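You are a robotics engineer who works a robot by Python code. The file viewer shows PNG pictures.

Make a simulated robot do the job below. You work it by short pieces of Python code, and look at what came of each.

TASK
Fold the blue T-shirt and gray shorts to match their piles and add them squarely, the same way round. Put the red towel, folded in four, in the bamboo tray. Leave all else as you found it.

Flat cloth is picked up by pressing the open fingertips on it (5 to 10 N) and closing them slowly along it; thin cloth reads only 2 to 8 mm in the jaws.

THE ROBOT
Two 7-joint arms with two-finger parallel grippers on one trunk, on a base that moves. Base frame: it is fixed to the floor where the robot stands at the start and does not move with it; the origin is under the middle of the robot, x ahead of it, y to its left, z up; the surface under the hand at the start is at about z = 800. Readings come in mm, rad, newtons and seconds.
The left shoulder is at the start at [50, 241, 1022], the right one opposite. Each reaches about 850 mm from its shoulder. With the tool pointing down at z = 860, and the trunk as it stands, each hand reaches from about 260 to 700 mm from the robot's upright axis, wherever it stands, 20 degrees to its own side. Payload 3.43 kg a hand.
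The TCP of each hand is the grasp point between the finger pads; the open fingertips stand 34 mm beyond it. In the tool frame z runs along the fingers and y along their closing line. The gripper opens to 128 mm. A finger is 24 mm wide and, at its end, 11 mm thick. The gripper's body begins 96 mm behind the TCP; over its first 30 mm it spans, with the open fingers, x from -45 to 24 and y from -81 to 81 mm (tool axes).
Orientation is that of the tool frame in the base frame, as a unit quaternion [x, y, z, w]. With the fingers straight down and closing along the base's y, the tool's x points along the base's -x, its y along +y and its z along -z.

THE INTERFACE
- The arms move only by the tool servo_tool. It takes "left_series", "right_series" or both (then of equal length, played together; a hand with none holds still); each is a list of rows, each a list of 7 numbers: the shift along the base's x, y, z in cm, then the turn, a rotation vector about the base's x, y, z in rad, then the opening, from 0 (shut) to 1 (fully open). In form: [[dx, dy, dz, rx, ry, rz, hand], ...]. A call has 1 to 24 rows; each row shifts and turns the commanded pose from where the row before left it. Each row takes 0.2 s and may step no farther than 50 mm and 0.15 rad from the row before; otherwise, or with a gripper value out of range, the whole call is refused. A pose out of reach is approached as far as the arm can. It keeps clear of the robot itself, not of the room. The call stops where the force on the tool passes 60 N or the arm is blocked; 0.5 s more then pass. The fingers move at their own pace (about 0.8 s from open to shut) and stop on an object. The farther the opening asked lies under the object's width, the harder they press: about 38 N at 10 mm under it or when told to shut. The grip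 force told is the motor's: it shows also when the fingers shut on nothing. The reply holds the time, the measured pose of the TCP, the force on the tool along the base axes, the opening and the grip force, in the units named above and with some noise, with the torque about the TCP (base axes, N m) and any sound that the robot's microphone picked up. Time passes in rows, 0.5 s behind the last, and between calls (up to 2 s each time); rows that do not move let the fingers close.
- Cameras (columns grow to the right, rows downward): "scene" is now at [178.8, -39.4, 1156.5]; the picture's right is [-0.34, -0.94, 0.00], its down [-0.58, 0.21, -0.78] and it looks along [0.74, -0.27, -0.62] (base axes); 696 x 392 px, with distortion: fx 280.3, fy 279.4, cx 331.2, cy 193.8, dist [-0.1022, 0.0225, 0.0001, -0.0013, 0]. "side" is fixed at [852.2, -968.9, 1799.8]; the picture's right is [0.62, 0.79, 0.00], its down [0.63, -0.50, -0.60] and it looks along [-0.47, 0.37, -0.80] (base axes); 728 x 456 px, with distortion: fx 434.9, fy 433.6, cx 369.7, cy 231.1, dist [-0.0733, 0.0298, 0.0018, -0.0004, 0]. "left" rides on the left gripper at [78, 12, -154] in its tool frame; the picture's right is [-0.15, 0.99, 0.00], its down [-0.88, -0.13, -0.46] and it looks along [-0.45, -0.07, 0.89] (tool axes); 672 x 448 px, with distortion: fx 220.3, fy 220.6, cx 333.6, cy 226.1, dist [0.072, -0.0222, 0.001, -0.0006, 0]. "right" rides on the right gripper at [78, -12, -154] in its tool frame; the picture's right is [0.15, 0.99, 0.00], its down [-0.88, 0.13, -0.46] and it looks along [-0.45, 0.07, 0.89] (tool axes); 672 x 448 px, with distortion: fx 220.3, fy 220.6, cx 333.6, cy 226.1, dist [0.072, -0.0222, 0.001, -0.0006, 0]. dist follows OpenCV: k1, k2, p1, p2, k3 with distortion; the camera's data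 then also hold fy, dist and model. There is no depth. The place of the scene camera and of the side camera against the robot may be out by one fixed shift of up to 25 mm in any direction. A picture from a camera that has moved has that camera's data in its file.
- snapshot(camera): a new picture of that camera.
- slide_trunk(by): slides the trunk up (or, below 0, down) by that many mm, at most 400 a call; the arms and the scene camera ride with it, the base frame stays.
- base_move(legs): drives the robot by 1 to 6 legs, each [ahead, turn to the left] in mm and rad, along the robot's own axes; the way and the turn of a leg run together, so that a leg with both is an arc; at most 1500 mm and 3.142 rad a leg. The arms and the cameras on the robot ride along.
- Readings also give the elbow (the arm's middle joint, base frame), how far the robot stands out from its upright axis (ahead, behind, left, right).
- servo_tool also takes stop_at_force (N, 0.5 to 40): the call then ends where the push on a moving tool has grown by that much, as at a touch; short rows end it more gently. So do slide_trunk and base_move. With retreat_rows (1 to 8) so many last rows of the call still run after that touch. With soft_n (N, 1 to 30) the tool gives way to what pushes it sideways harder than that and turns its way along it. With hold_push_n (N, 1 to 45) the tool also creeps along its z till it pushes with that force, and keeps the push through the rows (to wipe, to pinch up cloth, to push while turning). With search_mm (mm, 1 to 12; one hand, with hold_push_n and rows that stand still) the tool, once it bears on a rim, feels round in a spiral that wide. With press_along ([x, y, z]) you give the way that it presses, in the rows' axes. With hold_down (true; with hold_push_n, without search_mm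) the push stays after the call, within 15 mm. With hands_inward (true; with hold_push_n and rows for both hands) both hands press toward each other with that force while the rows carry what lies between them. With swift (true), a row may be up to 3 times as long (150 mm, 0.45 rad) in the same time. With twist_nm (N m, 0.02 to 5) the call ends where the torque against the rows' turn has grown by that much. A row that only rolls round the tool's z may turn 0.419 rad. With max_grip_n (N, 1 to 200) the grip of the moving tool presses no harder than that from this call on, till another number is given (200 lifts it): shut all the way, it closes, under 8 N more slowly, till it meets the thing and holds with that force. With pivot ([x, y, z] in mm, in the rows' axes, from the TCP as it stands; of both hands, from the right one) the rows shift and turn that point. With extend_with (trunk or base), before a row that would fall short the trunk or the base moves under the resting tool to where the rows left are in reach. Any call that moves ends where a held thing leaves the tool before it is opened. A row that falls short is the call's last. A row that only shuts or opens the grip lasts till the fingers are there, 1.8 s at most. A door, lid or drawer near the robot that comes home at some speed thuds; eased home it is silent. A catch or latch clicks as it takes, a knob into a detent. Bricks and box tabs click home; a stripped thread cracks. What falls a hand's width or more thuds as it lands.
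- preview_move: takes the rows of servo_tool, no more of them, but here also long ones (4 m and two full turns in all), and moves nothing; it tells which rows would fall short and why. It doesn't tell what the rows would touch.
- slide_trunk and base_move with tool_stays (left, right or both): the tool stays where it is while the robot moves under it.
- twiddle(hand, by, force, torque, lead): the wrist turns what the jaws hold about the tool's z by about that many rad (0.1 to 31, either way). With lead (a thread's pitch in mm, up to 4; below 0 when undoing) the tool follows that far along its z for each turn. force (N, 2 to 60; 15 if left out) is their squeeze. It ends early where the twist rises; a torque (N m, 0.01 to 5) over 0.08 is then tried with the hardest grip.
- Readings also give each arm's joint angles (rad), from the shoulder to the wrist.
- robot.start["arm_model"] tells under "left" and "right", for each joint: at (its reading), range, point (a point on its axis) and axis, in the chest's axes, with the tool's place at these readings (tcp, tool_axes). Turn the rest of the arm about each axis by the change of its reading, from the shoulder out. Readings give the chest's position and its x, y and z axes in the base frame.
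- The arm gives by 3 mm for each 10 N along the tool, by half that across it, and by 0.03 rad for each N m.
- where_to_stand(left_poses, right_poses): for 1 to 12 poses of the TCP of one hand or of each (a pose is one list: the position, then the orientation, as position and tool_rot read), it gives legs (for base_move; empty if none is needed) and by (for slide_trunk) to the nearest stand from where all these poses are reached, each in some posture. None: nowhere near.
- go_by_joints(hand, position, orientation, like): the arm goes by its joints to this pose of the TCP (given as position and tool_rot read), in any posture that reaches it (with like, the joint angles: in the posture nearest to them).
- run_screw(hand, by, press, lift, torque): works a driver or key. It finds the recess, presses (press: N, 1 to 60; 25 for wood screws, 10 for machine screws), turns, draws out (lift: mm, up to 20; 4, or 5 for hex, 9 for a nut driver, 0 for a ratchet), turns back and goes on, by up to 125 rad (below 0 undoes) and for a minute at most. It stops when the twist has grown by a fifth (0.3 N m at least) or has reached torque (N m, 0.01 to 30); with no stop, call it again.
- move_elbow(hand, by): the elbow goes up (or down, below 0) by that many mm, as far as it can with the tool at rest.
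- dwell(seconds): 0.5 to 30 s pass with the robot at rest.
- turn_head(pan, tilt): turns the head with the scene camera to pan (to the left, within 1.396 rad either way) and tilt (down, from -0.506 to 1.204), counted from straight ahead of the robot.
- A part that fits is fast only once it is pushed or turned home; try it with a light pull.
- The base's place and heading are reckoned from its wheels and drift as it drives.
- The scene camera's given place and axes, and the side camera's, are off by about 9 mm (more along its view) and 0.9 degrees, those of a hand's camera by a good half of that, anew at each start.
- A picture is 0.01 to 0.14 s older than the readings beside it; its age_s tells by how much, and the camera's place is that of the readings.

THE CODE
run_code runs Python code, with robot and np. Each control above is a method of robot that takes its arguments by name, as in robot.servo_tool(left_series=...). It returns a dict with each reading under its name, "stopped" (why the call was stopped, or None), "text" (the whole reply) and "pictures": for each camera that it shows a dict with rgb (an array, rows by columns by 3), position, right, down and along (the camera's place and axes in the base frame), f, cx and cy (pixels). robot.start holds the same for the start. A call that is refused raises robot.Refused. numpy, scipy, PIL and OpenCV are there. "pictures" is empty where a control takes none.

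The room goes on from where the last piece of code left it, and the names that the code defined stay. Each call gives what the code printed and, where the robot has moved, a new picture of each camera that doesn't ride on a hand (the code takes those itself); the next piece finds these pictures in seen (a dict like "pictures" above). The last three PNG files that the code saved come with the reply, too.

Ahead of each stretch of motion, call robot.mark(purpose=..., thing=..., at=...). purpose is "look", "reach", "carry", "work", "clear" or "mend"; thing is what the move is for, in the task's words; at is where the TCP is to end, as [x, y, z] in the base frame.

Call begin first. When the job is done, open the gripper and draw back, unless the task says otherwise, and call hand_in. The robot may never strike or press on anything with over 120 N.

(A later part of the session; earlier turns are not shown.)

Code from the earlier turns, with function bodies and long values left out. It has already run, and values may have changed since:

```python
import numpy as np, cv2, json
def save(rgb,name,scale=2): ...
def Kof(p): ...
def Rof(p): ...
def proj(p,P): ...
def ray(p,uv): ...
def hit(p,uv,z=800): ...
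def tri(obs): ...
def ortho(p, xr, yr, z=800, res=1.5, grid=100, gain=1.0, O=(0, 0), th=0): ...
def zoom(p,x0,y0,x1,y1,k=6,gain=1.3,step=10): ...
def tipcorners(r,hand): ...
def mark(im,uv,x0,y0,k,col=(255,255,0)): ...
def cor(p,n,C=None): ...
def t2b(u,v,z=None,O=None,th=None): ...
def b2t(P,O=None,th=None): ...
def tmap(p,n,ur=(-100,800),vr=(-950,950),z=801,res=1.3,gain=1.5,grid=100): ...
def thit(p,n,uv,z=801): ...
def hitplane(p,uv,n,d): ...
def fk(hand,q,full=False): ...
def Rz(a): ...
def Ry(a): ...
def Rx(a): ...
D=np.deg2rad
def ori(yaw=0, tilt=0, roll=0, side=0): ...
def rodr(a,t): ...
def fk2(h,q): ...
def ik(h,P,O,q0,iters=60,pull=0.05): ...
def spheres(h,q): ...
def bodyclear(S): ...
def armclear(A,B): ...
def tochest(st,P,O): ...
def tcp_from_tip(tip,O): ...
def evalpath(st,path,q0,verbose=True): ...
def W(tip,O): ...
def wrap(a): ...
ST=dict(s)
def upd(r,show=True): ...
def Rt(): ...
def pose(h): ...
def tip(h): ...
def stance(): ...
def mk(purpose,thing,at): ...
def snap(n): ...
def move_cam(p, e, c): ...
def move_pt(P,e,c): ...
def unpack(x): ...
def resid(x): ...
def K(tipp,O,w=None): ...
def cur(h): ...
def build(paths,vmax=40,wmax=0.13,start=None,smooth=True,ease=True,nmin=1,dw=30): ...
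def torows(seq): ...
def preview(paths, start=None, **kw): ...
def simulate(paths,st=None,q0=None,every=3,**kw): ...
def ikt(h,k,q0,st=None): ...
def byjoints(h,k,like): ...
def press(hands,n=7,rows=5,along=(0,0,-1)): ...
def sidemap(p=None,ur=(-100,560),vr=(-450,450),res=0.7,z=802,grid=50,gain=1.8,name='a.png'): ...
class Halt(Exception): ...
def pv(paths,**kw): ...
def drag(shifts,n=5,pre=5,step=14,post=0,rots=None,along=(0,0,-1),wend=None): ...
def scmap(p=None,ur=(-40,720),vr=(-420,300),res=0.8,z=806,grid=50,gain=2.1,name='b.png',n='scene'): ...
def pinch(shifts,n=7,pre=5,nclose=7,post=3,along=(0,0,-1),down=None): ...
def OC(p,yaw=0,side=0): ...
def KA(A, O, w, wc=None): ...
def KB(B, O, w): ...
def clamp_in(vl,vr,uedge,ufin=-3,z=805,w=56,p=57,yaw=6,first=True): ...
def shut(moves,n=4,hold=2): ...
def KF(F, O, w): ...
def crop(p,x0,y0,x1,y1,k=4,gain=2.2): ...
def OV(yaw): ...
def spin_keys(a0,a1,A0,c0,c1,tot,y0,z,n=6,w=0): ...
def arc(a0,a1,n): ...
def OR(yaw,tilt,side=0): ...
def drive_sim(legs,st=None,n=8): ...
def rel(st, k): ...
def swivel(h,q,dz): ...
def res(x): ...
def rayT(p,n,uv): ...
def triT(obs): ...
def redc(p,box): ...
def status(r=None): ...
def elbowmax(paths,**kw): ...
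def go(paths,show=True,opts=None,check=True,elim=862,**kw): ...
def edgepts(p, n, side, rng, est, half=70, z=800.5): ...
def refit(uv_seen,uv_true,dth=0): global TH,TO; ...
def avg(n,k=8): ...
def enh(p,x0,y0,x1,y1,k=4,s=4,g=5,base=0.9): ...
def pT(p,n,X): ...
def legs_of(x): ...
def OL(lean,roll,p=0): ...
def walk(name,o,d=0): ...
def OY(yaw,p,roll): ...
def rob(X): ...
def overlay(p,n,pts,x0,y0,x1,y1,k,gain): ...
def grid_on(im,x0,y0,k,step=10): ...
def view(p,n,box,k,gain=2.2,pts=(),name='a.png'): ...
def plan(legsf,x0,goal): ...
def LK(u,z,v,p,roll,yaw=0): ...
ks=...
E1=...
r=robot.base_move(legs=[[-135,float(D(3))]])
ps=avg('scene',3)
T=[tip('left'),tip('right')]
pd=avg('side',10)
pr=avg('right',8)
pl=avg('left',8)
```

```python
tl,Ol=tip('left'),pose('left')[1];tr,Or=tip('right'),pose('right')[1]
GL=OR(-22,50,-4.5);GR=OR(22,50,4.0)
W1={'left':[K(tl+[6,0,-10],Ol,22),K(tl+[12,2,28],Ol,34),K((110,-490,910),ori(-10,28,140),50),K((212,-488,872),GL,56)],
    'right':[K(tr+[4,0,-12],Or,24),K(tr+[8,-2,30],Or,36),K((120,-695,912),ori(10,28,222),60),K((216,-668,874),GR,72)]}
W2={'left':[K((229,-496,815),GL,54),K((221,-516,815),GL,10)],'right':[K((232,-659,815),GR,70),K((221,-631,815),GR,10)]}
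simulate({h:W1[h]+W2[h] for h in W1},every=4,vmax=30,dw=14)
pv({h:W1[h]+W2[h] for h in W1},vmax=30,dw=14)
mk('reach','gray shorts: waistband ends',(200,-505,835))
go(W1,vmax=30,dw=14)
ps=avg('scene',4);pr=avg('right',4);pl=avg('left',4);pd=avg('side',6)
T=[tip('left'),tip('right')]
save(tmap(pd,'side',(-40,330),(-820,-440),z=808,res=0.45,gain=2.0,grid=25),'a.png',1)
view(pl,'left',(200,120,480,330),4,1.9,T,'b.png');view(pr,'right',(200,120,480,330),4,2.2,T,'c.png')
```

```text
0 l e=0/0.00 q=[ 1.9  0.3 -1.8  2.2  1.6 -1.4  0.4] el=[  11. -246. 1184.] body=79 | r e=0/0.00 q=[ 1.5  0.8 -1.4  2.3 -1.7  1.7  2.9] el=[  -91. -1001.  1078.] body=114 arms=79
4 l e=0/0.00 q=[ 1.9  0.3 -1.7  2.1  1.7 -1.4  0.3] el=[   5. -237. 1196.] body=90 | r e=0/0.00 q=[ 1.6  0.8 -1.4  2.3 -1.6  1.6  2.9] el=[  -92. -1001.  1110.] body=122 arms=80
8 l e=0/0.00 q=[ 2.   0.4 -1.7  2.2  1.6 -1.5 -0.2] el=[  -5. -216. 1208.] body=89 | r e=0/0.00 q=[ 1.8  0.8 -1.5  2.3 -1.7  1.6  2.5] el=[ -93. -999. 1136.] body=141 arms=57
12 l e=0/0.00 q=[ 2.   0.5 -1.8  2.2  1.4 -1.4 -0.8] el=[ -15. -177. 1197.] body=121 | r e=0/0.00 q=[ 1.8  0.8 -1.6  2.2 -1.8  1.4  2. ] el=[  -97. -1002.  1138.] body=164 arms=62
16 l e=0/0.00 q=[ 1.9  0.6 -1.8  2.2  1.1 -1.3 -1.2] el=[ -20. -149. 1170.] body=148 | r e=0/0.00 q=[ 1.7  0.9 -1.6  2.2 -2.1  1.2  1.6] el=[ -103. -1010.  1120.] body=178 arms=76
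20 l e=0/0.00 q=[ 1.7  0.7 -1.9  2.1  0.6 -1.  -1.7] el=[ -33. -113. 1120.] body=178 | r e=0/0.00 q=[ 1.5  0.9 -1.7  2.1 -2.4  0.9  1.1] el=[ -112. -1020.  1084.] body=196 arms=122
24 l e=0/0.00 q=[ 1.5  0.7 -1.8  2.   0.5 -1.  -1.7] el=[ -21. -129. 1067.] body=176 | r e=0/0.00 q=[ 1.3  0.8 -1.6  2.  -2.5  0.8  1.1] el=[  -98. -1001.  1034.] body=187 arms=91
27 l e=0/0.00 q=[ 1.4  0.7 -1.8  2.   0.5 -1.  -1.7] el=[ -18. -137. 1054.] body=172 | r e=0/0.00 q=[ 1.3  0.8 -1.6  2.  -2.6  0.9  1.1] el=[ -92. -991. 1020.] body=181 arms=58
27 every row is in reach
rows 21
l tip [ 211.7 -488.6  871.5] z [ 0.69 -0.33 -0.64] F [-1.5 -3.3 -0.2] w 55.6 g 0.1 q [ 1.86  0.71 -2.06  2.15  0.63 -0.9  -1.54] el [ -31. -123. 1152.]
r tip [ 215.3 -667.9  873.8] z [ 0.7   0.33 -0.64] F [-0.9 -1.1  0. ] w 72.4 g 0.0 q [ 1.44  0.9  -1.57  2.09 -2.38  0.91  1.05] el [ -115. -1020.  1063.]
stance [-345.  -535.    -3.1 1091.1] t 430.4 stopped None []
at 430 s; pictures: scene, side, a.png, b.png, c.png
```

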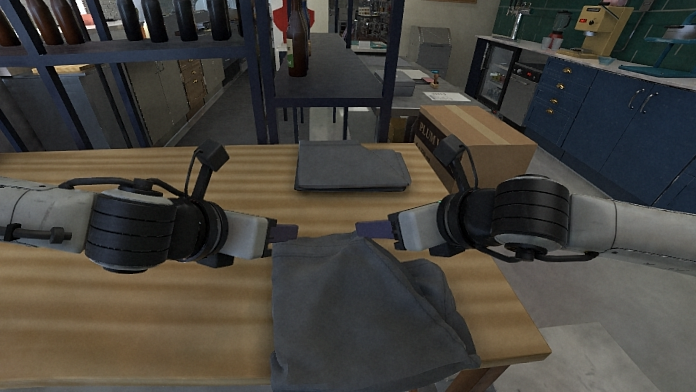

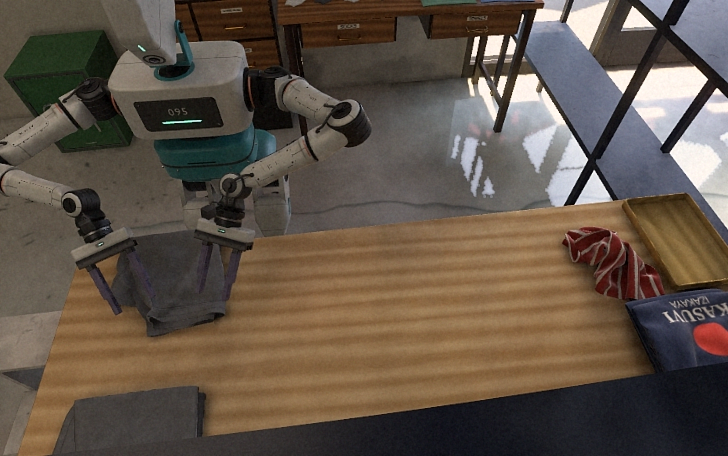

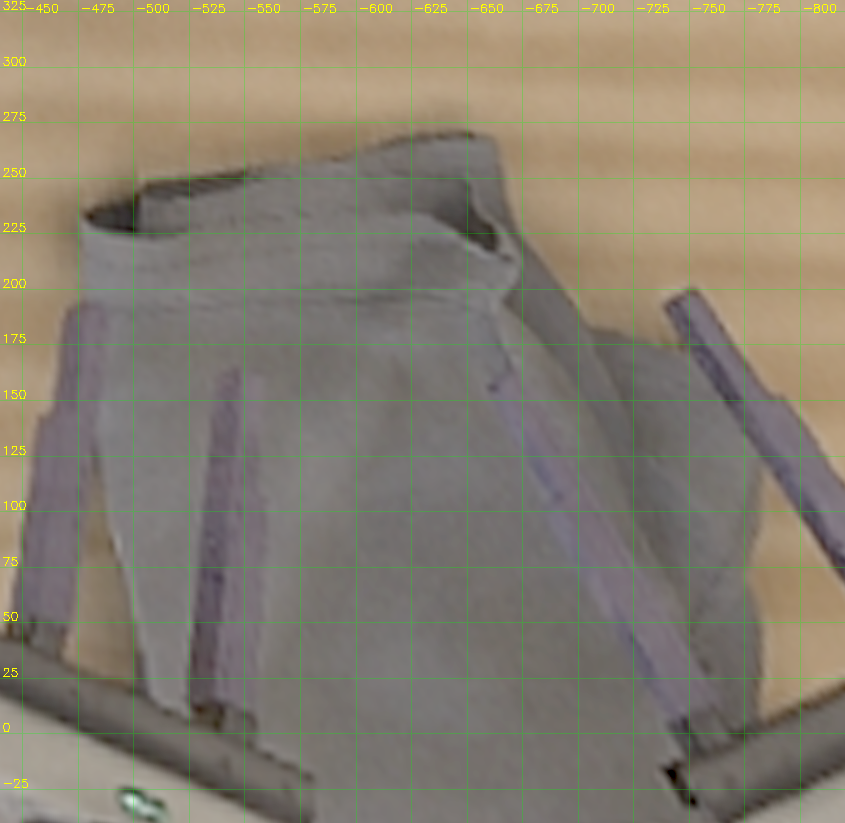

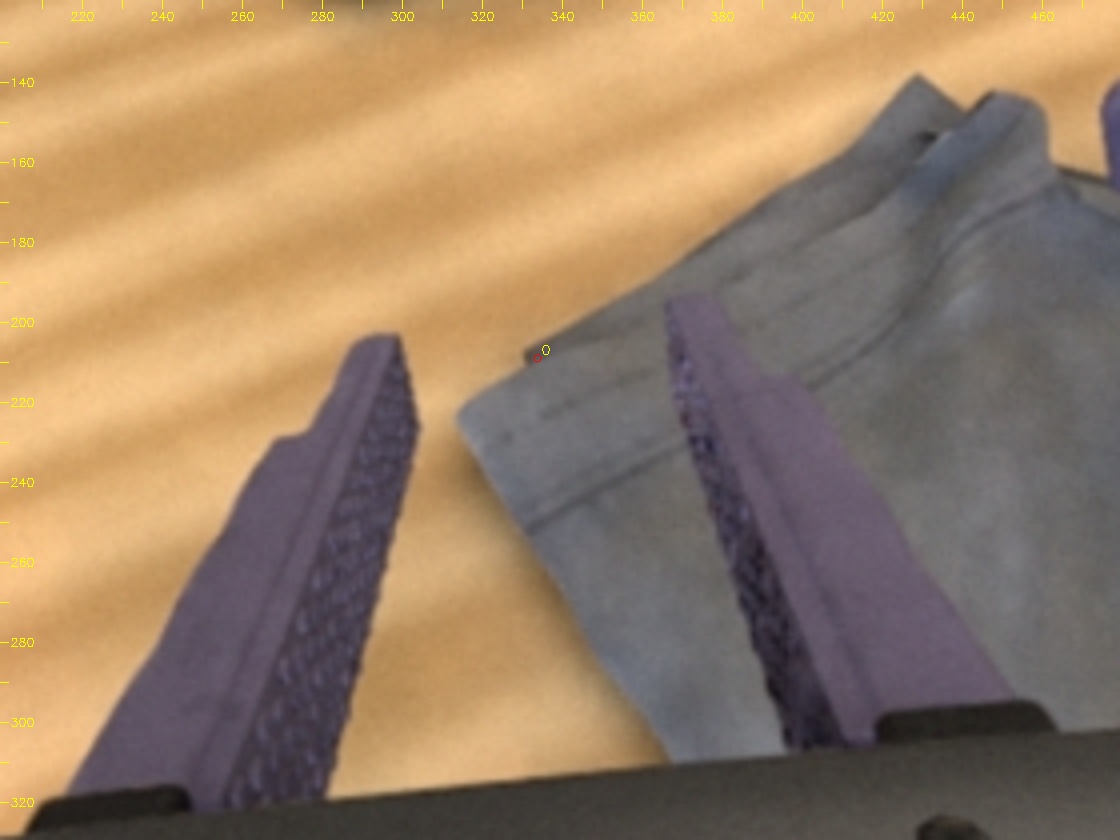

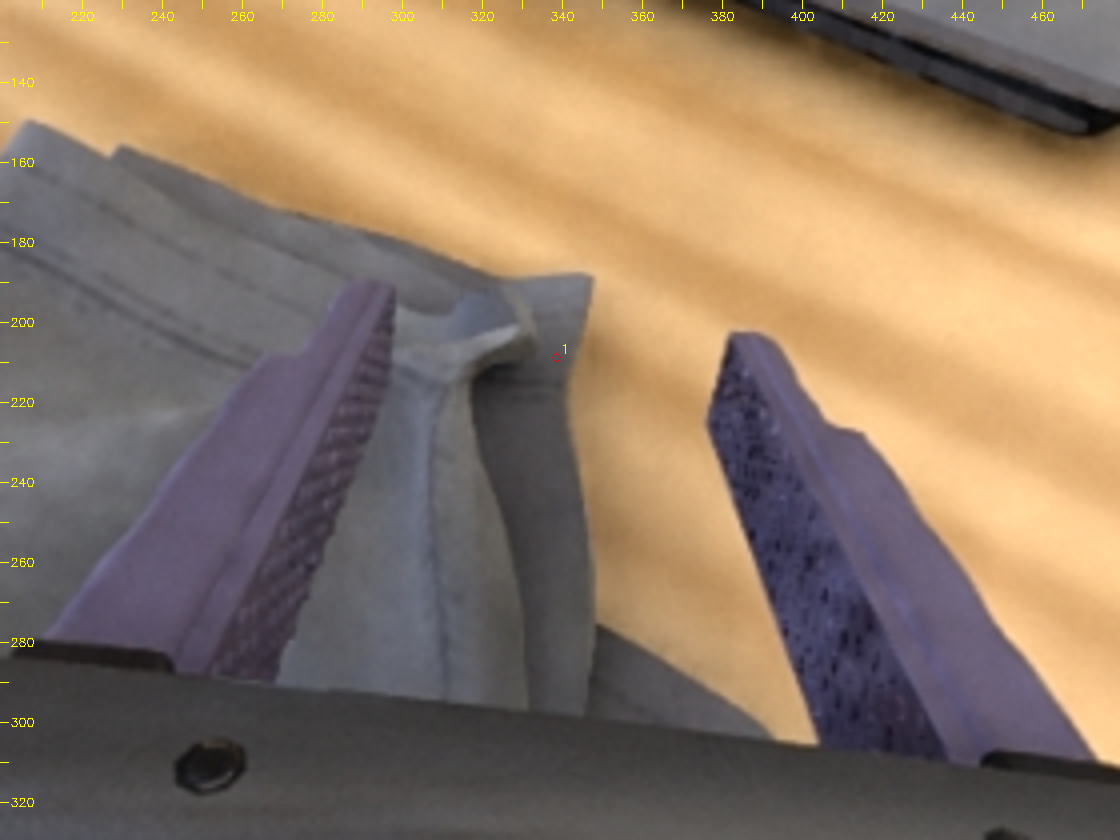

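```python
for nm,a,b in [('fold',(314,222),(207,150)),('inner fold',(331,207),(229,156)),('lower corner',(429,138),(347,188)),('hook',(448,143),(321,191)),('band seam side',(463,165),(316,214)),('band seam fold',(332,252),(190,177))]:
    print(nm,triT([(pl,'left',a),(pr,'right',b)]))
print(thit(pr,'right',[(341,220),(346,255),(347,285),(350,276),(392,304)],z=810).round())
print(thit(pr,'right',[(317,225),(326,255),(331,290)],z=835).round())
```

```text
fold (array([ 234.8, -472.7,  818.8]), [1.8, 1.8])
inner fold (array([ 243.1, -498.6,  815.9]), [0.9, 0.9])
lower corner (array([ 270.8, -653.6,  819.6]), [1.6, 1.6])
hook (array([ 235.1, -637.9,  851.3]), [1.1, 1.1])
band seam side (array([ 211.2, -643.6,  840.6]), [3.4, 3.4])
band seam fold (array([ 195.7, -475.4,  811.9]), [1.2, 1.2])
[[ 235. -665.  810.]
 [ 199. -689.  810.]
 [ 170. -705.  810.]
 [ 180. -704.  810.]
 [ 175. -754.  810.]]
[[ 206. -649.  835.]
 [ 182. -673.  835.]
 [ 155. -693.  835.]]
at 430 s; pictures: none, as the robot has not moved
```

```python
W2={'left':[K((222,-493,838),GL,62),K((225,-494,814.5),GL,62)],'right':[K((229,-652,840),GR,70),K((233,-650,814.5),GR,70)]}
go(W2,vmax=22)
pinch({'left':(-9,-23),'right':(-10.5,26)},n=8,pre=4,nclose=9)
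ps=avg('scene',4);pr=avg('right',4);pl=avg('left',4);pd=avg('side',6)
T=[tip('left'),tip('right')]
view(pd,'side',(90,230,260,370),6,2.2,T,'a.png')
view(pl,'left',(230,120,480,330),4,1.9,T,'b.png');view(pr,'right',(200,120,450,330),4,2.2,T,'c.png')
```

```text
rows 5
l tip [ 224.9 -493.7  814.4] z [ 0.69 -0.33 -0.64] F [-1.  -1.9  0.6] w 61.6 g 0.1 q [ 1.7   0.66 -2.08  2.05  0.46 -0.87 -1.47] el [ -16. -137. 1114.]
r tip [ 234.5 -650.1  814.2] z [ 0.69  0.33 -0.65] F [-1.9 -0.5  0.8] w 69.3 g 0.4 q [ 1.29  0.79 -1.58  1.96 -2.53  0.84  1.09] el [ -97. -999. 1028.]
stance [-345.  -535.    -3.1 1091.5] t 432.4 stopped None []
l tip [ 216.9 -516.1  813.4] z [ 0.7  -0.33 -0.63] F [-0.5  2.3  8.7] w 7.0 g 6.3 q [ 1.66  0.6  -2.05  2.04  0.43 -0.93 -1.43] el [  -6. -154. 1106.]
r tip [ 225.1 -625.1  813.8] z [ 0.7   0.33 -0.63] F [ 0.4 -4.8  8.6] w 7.3 g 31.2 q [ 1.26  0.74 -1.56  1.98 -2.61  0.91  1.14] el [ -89. -985. 1016.]
stance [-345.  -535.    -3.1 1091.5] t 436.0 stopped None []
at 436 s; pictures: scene, side, a.png, b.png, c.png
```

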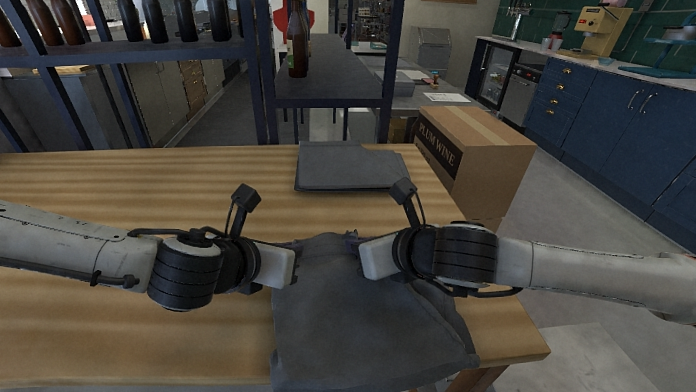

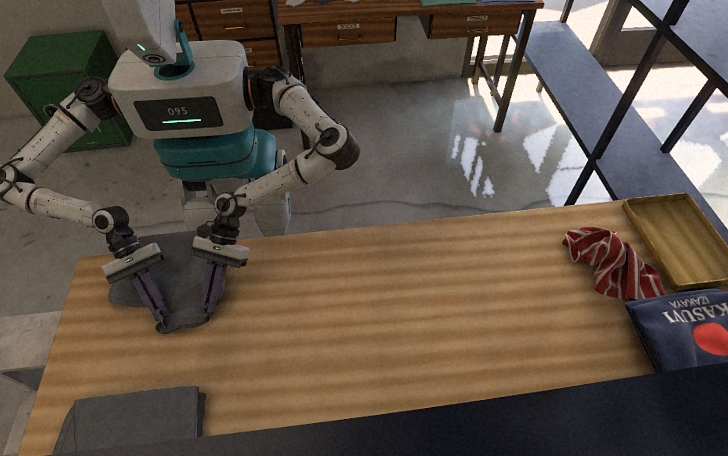

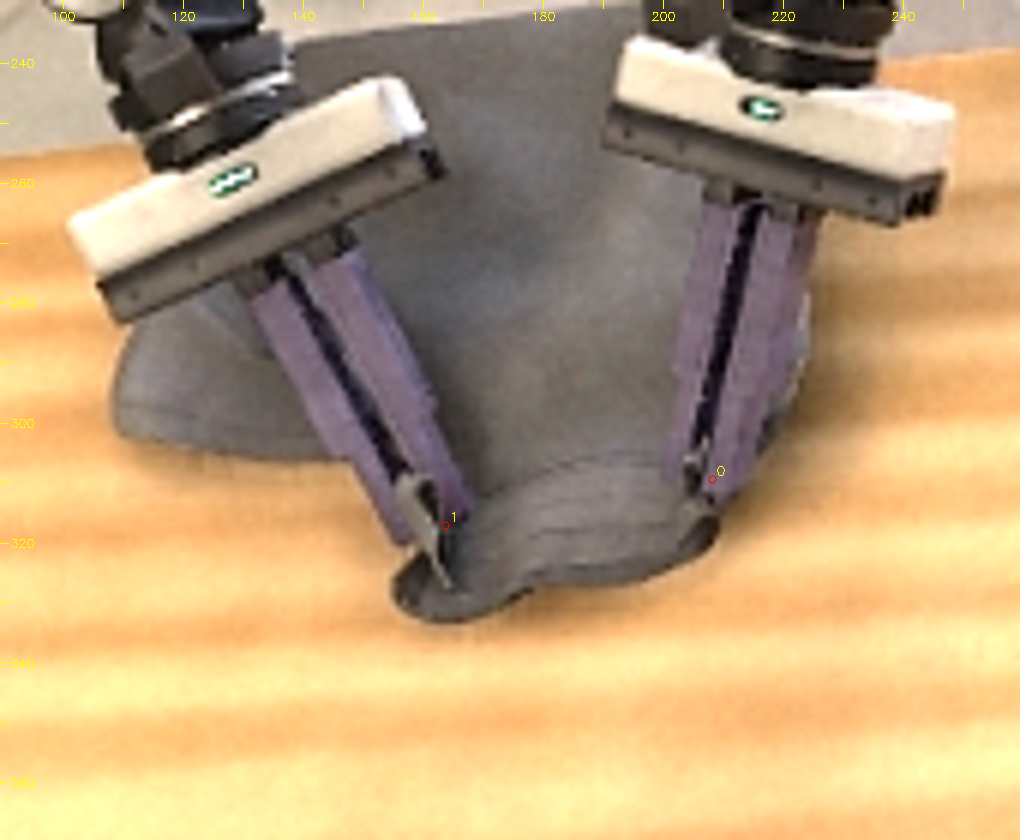

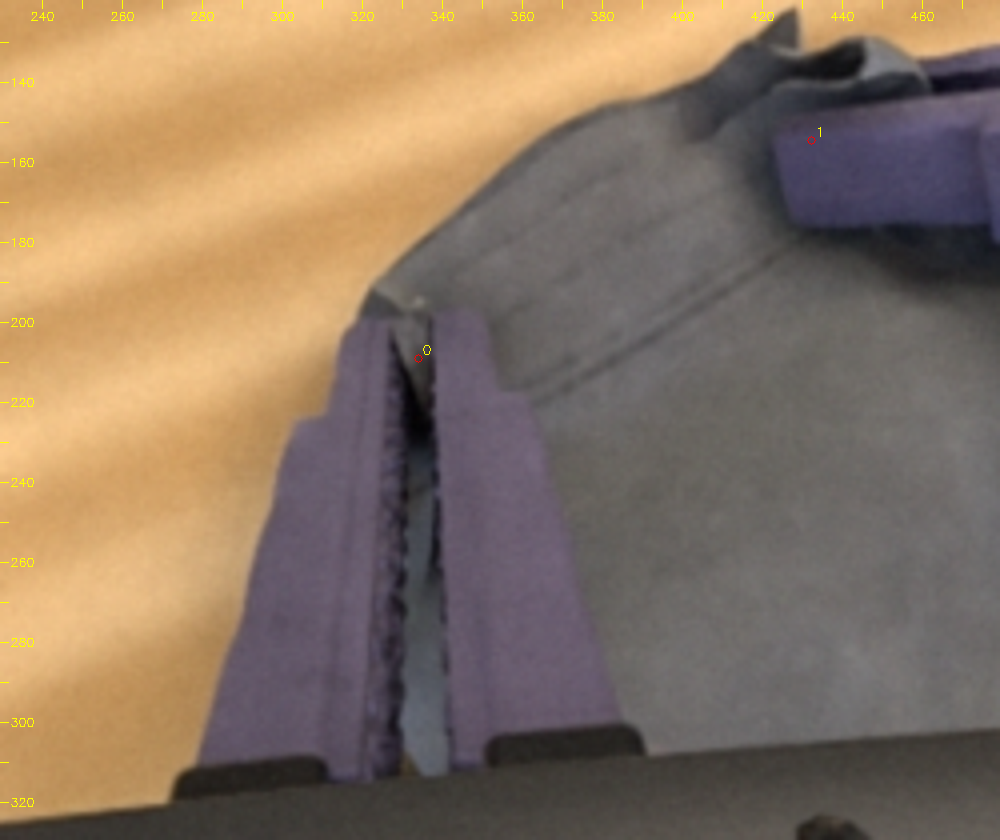

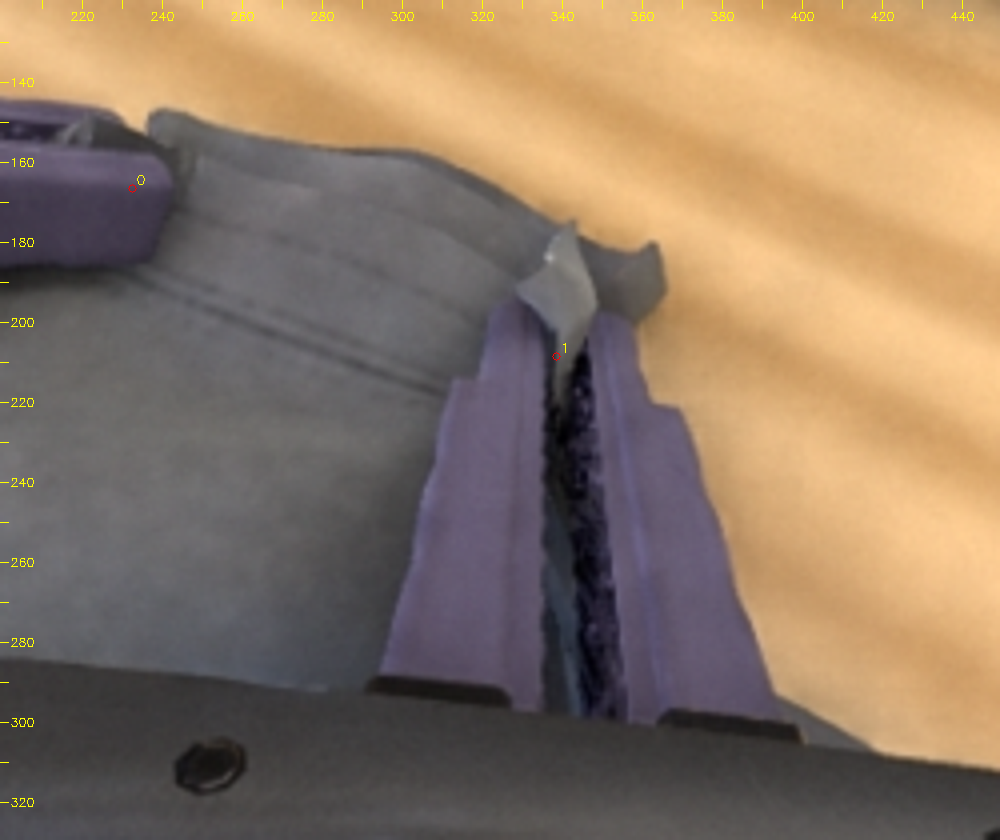

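```python
mk('carry','gray shorts onto their pile',(180,-510,1330))
go({'left':[K((210,-516,920),OR(-22,56,-3),0)],'right':[K((216,-623,920),OR(22,56,3),0)]},vmax=22)
ps=avg('scene',3);pr=avg('right',4);pl=avg('left',4);pd=avg('side',6)
T=[tip('left'),tip('right')]
view(pd,'side',(70,200,260,360),6,2.2,T,'a.png')
view(pl,'left',(230,120,480,330),4,1.9,T,'b.png');view(pr,'right',(200,120,450,330),4,2.2,T,'c.png')
```

```text
rows 6
l tip [ 208.6 -517.1  914.8] z [ 0.75 -0.34 -0.57] F [-0.3 -4.2 -2.5] w 6.6 g 4.1 q [ 1.87  0.65 -1.96  2.19  0.61 -1.03 -1.5 ] el [ -22. -140. 1158.]
r tip [ 215.  -622.   913.5] z [ 0.75  0.34 -0.57] F [-1.6 -3.  -2.2] w 7.3 g 29.9 q [ 1.41  0.78 -1.47  2.14 -2.48  1.04  1.15] el [ -90. -996. 1055.]
stance [-345.  -535.    -3.1 1090.8] t 437.7 stopped None []
at 438 s; pictures: scene, side, a.png, b.png, c.png
```

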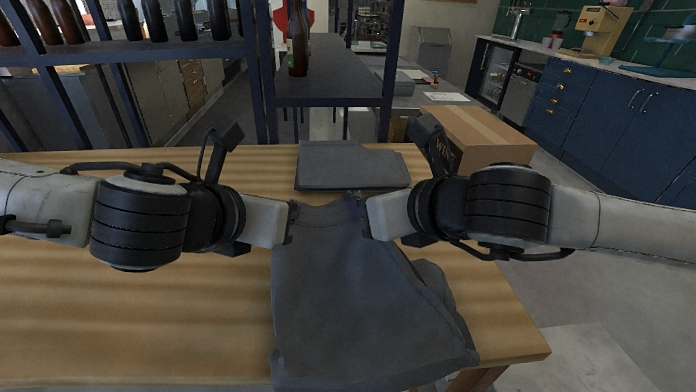

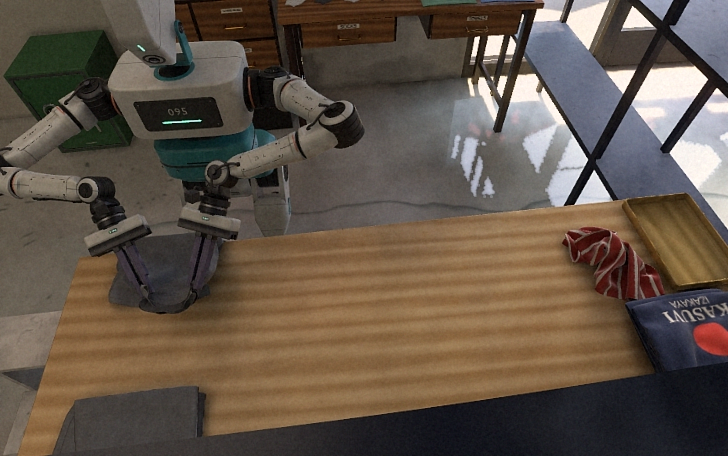

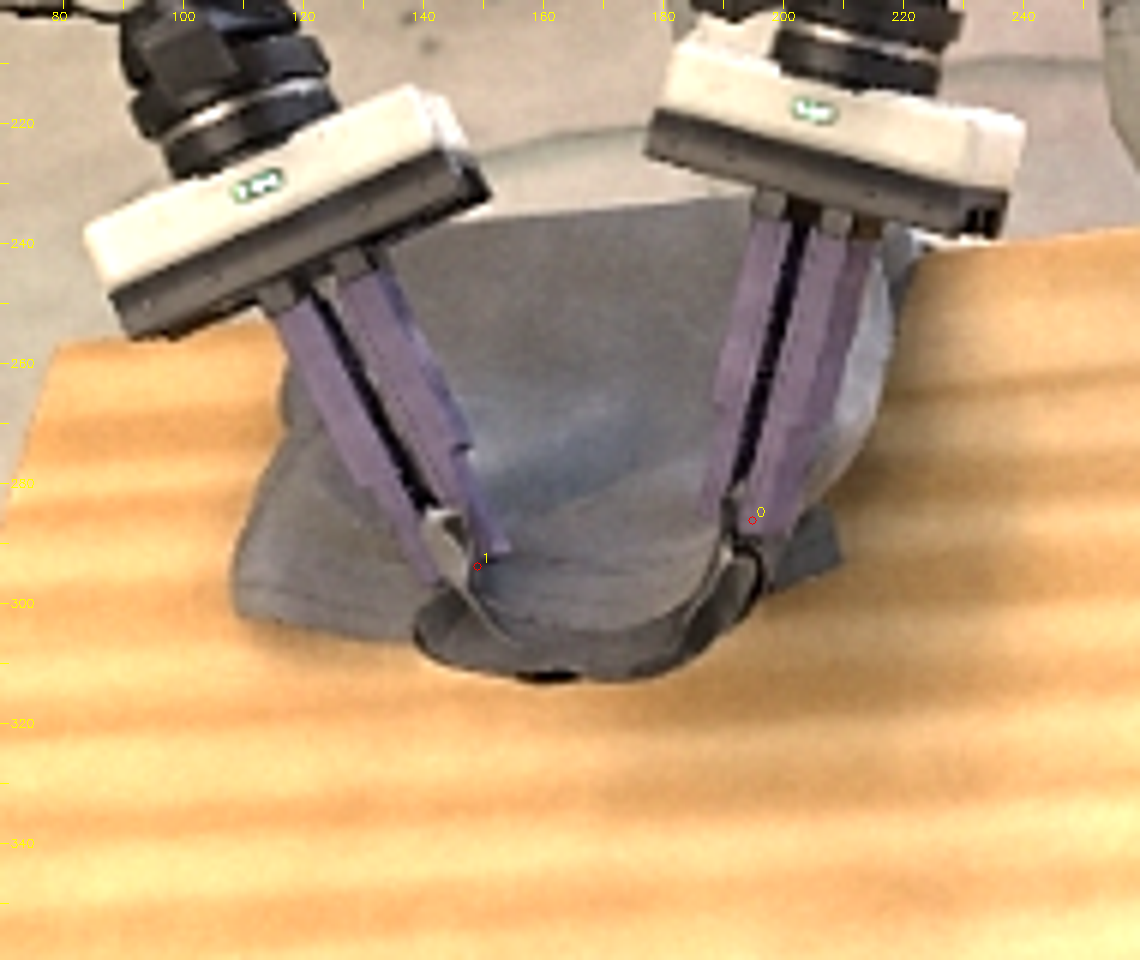

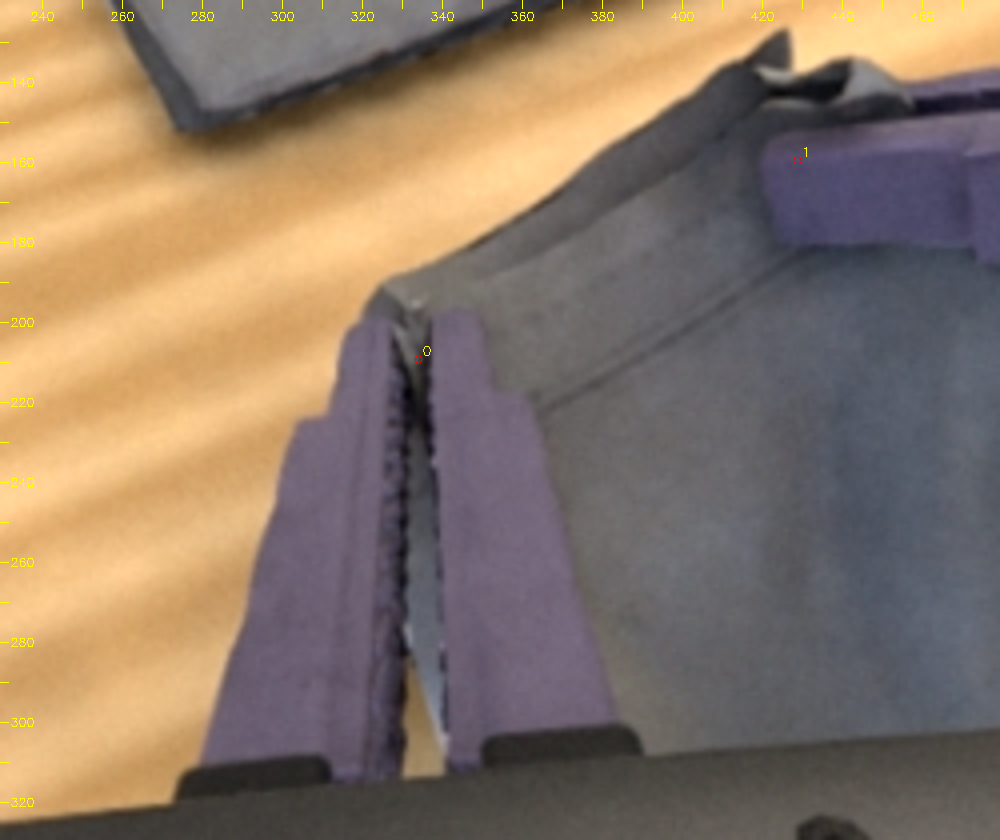

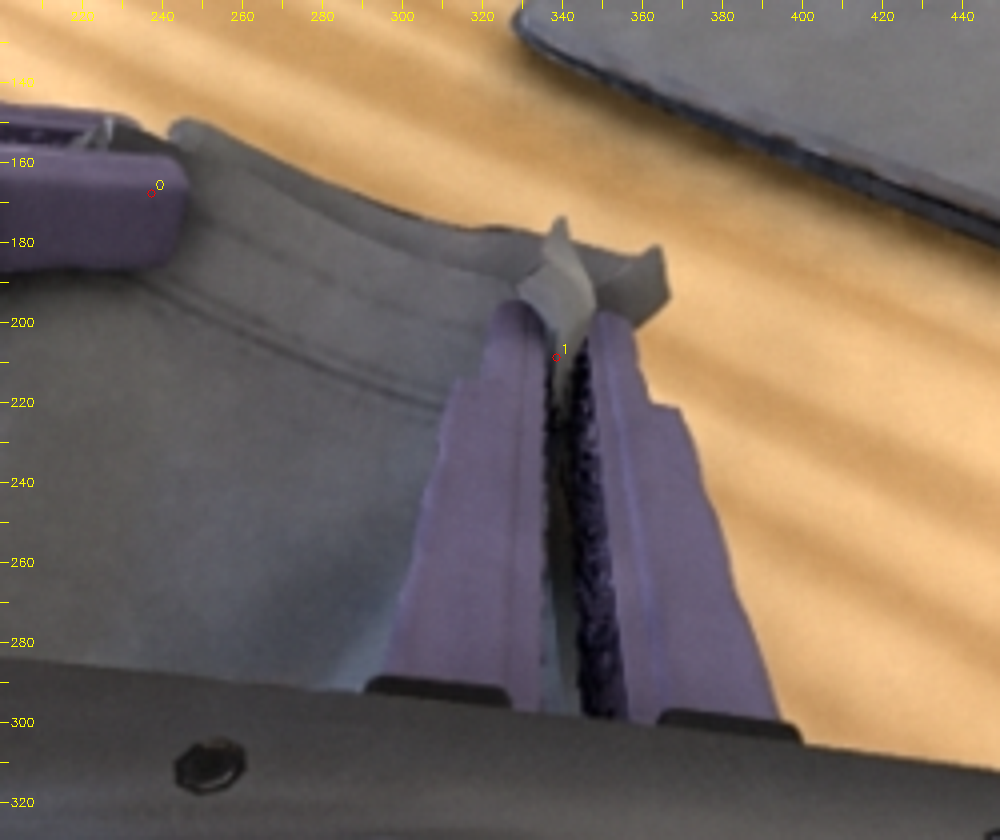

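```python
go({'left':[K((195,-520,1040),OR(-22,66,0),0),K((205,-528,1172),OR(-22,74,0),0)],'right':[K((198,-632,1040),OR(22,66,0),0),K((205,-644,1172),OR(22,74,0),0)]},vmax=28)
print(ST['trunk travel left (down, up)'])
upd(robot.slide_trunk(by=float(min(135,ST['trunk travel left (down, up)'][1]-2))),False)
upd(robot.base_move(legs=[[160,0]]))
robot.dwell(seconds=1.0)
ps=avg('scene',4);pr=avg('right',4);pl=avg('left',4);pd=avg('side',6)
T=[tip('left'),tip('right')]
view(pd,'side',(0,180,260,456),4,2.2,T,'a.png')
save(np.clip(ps['rgb']*2.2,0,255),'b.png',2)
save(np.hstack([np.clip(pl['rgb']*1.6,0,255),np.clip(pr['rgb']*1.8,0,255)]),'c.png',1.2)
```

```text
rows 10
l tip [ 205.9 -528.1 1172.4] z [ 0.9  -0.36 -0.27] F [-1.6 -4.5 -2.9] w 6.6 g 4.0 q [ 2.26  0.67 -1.72  2.18  0.88 -1.13 -1.64] el [ -70. -133. 1251.]
r tip [ 205.2 -644.3 1172.1] z [ 0.89  0.36 -0.27] F [-0.4 -2.5 -1.9] w 7.3 g 30.4 q [ 1.77  0.86 -1.21  2.19 -2.22  1.14  1.05] el [ -111. -1013.  1141.]
stance [-345.  -535.    -3.1 1091.5] t 440.1 stopped None []
[-262.0, 139.0]
l tip [ 365.7 -537.1 1304.6] z [ 0.89 -0.36 -0.27] F [-1.6 -4.2 -1.3] w 6.6 g 3.6 q [ 2.26  0.67 -1.72  2.18  0.87 -1.13 -1.63] el [  85. -142. 1387.]
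r tip [ 365.4 -652.6 1305.2] z [ 0.89  0.36 -0.28] F [-0.5 -3.8 -1.6] w 7.3 g 30.9 q [ 1.77  0.86 -1.21  2.19 -2.22  1.14  1.04] el [   47. -1023.  1276.]
stance [-187.3 -544.4   -3.3 1226.5] t 443.6 stopped None []
at 446 s; pictures: scene, side, a.png, b.png, c.png
```

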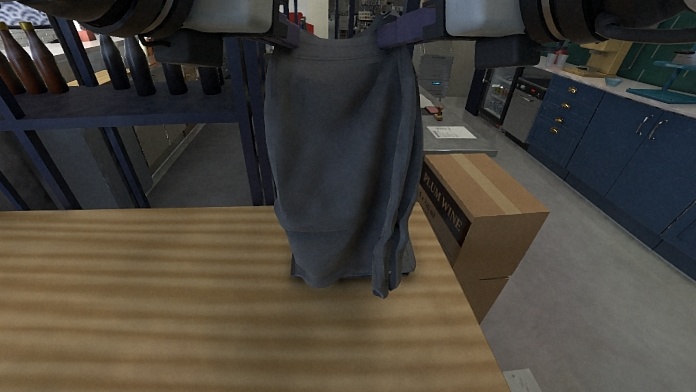

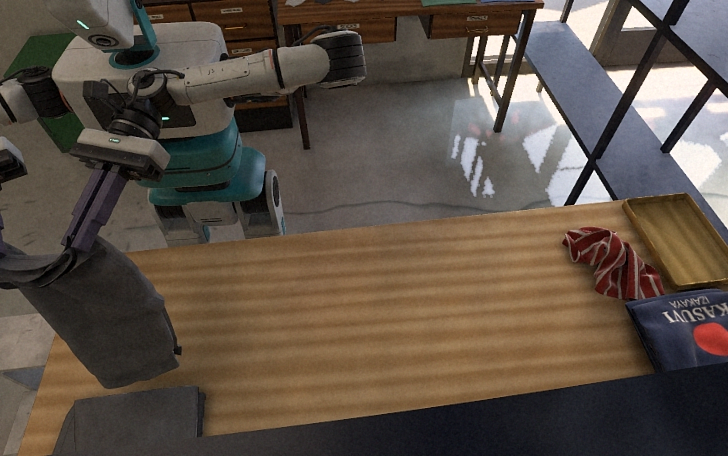

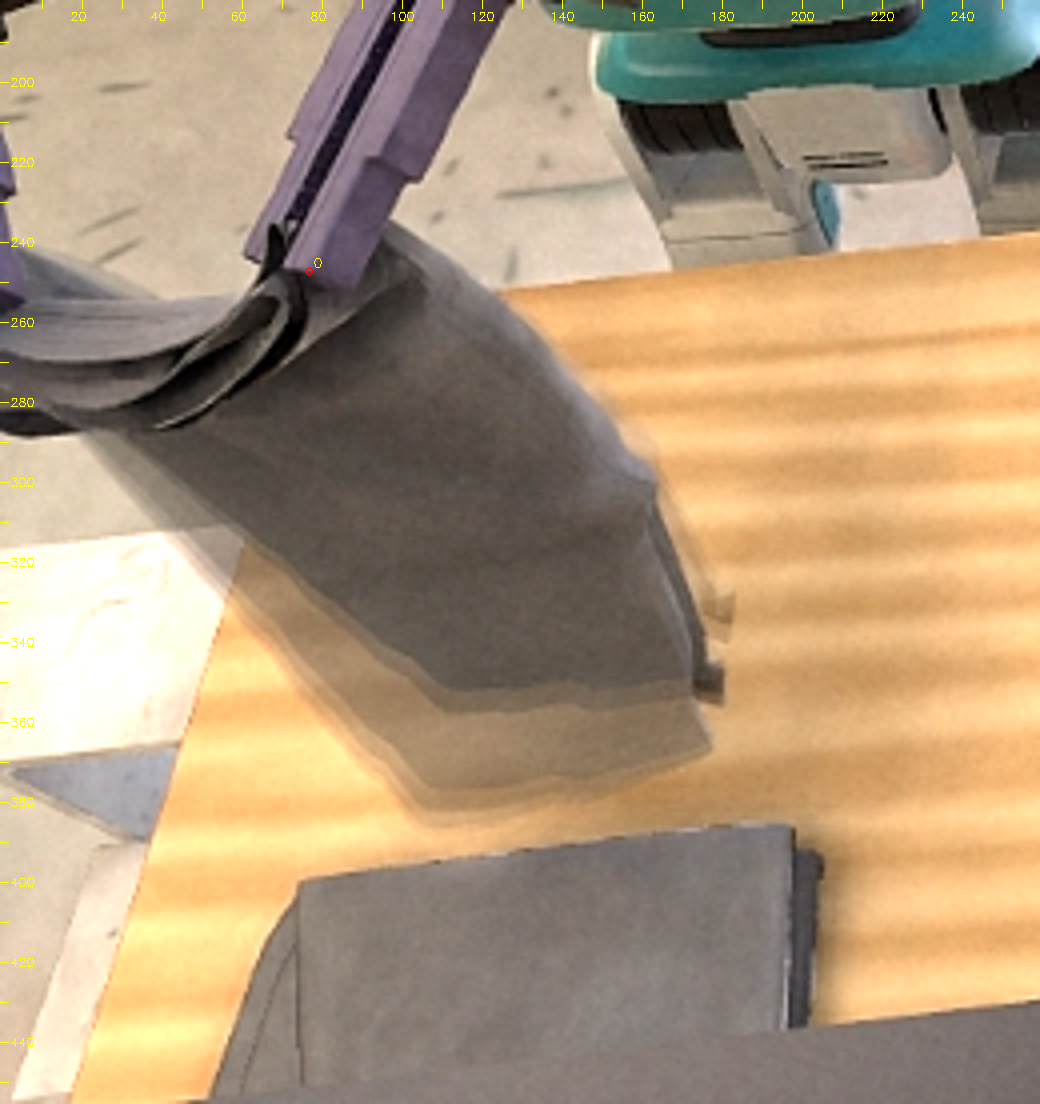

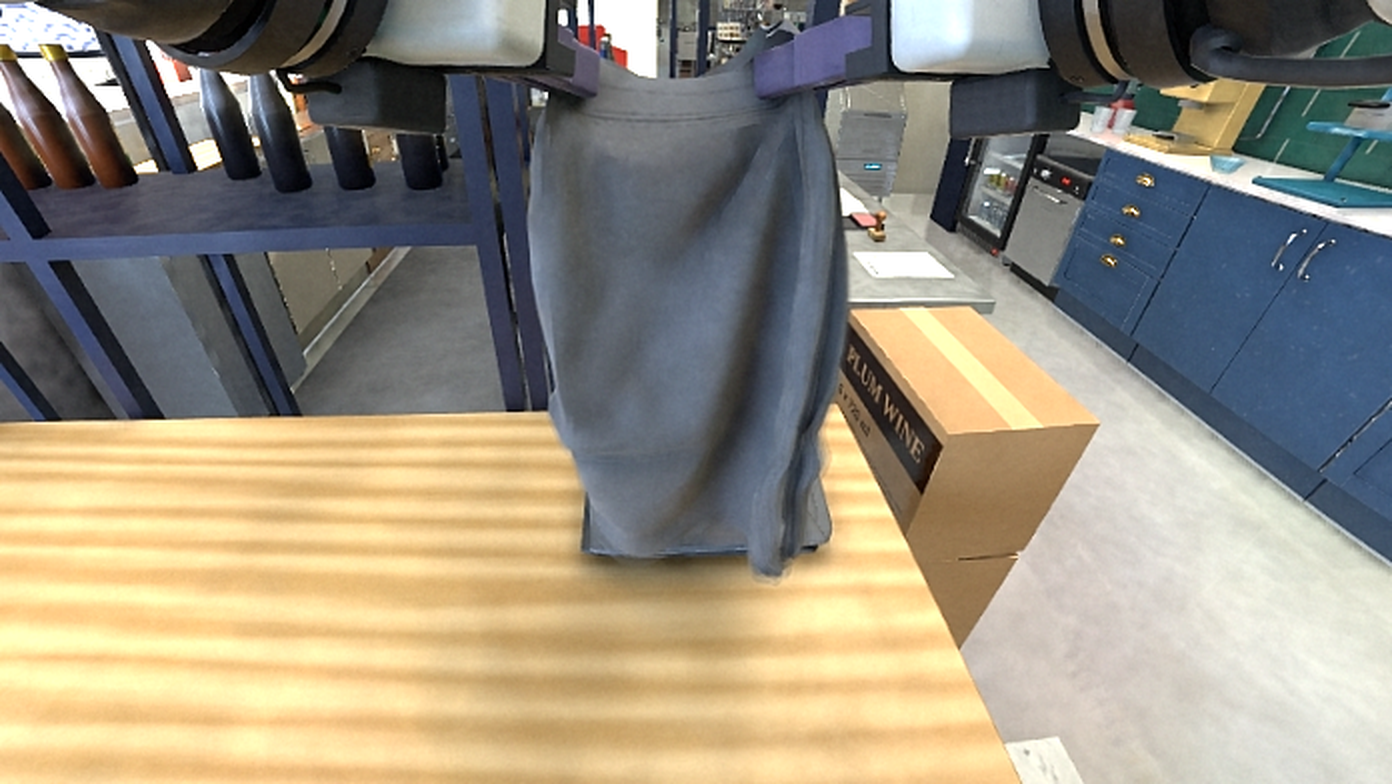

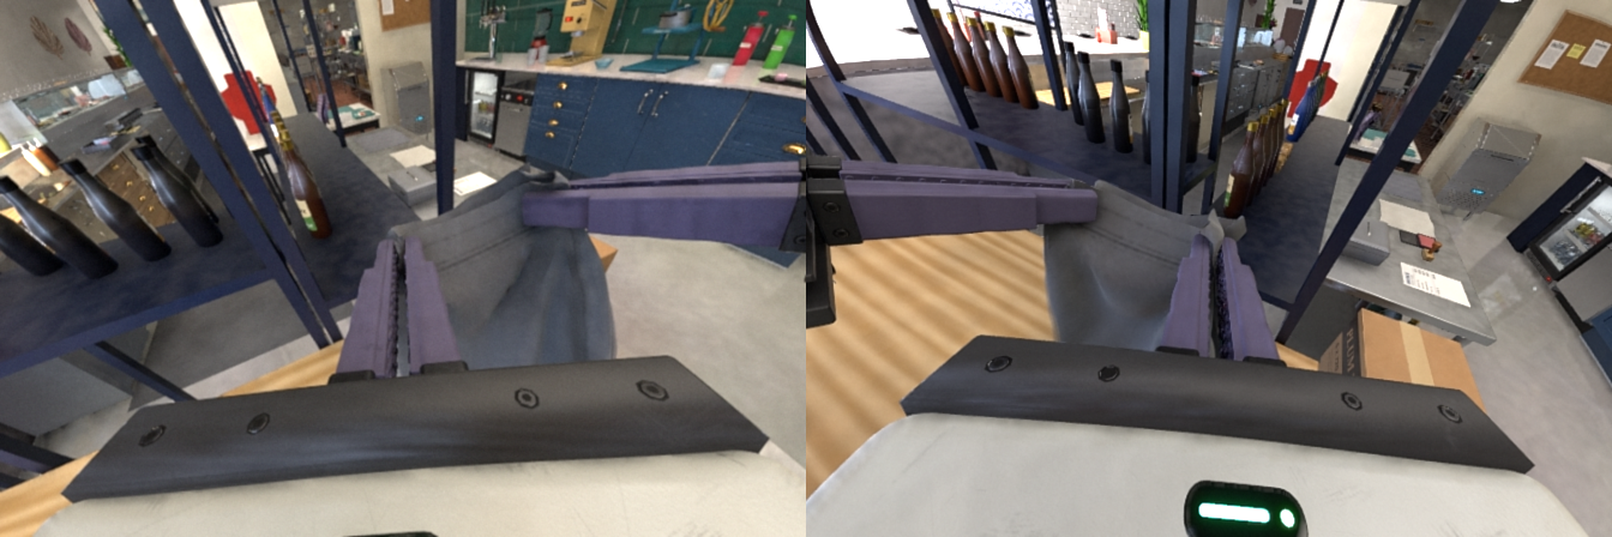

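```python
ps=avg('scene',4);pd=avg('side',4)
view(pd,'side',(0,220,220,410),5,2.4,T,'a.png');view(ps,'scene',(250,0,450,310),3,3.0,T,'b.png')
for z in (830,850,870): print(z,thit(ps,'scene',[(381,296),(396,290),(412,270),(318,286),(297,270)],z=z)[:,:2].round().tolist(),thit(pd,'side',[(108,372),(140,368),(174,358)],z=z)[:,:2].round().tolist())
```

```text
830 [[341.0, -697.0], [354.0, -732.0], [405.0, -782.0], [373.0, -565.0], [418.0, -518.0]] [[358.0, -726.0], [356.0, -654.0], [342.0, -579.0]]
850 [[328.0, -692.0], [340.0, -725.0], [389.0, -773.0], [358.0, -565.0], [402.0, -520.0]] [[366.0, -715.0], [365.0, -644.0], [350.0, -571.0]]
870 [[315.0, -686.0], [326.0, -719.0], [374.0, -765.0], [344.0, -565.0], [386.0, -522.0]] [[374.0, -703.0], [373.0, -634.0], [358.0, -562.0]]
at 448 s; pictures: a.png, b.png
```

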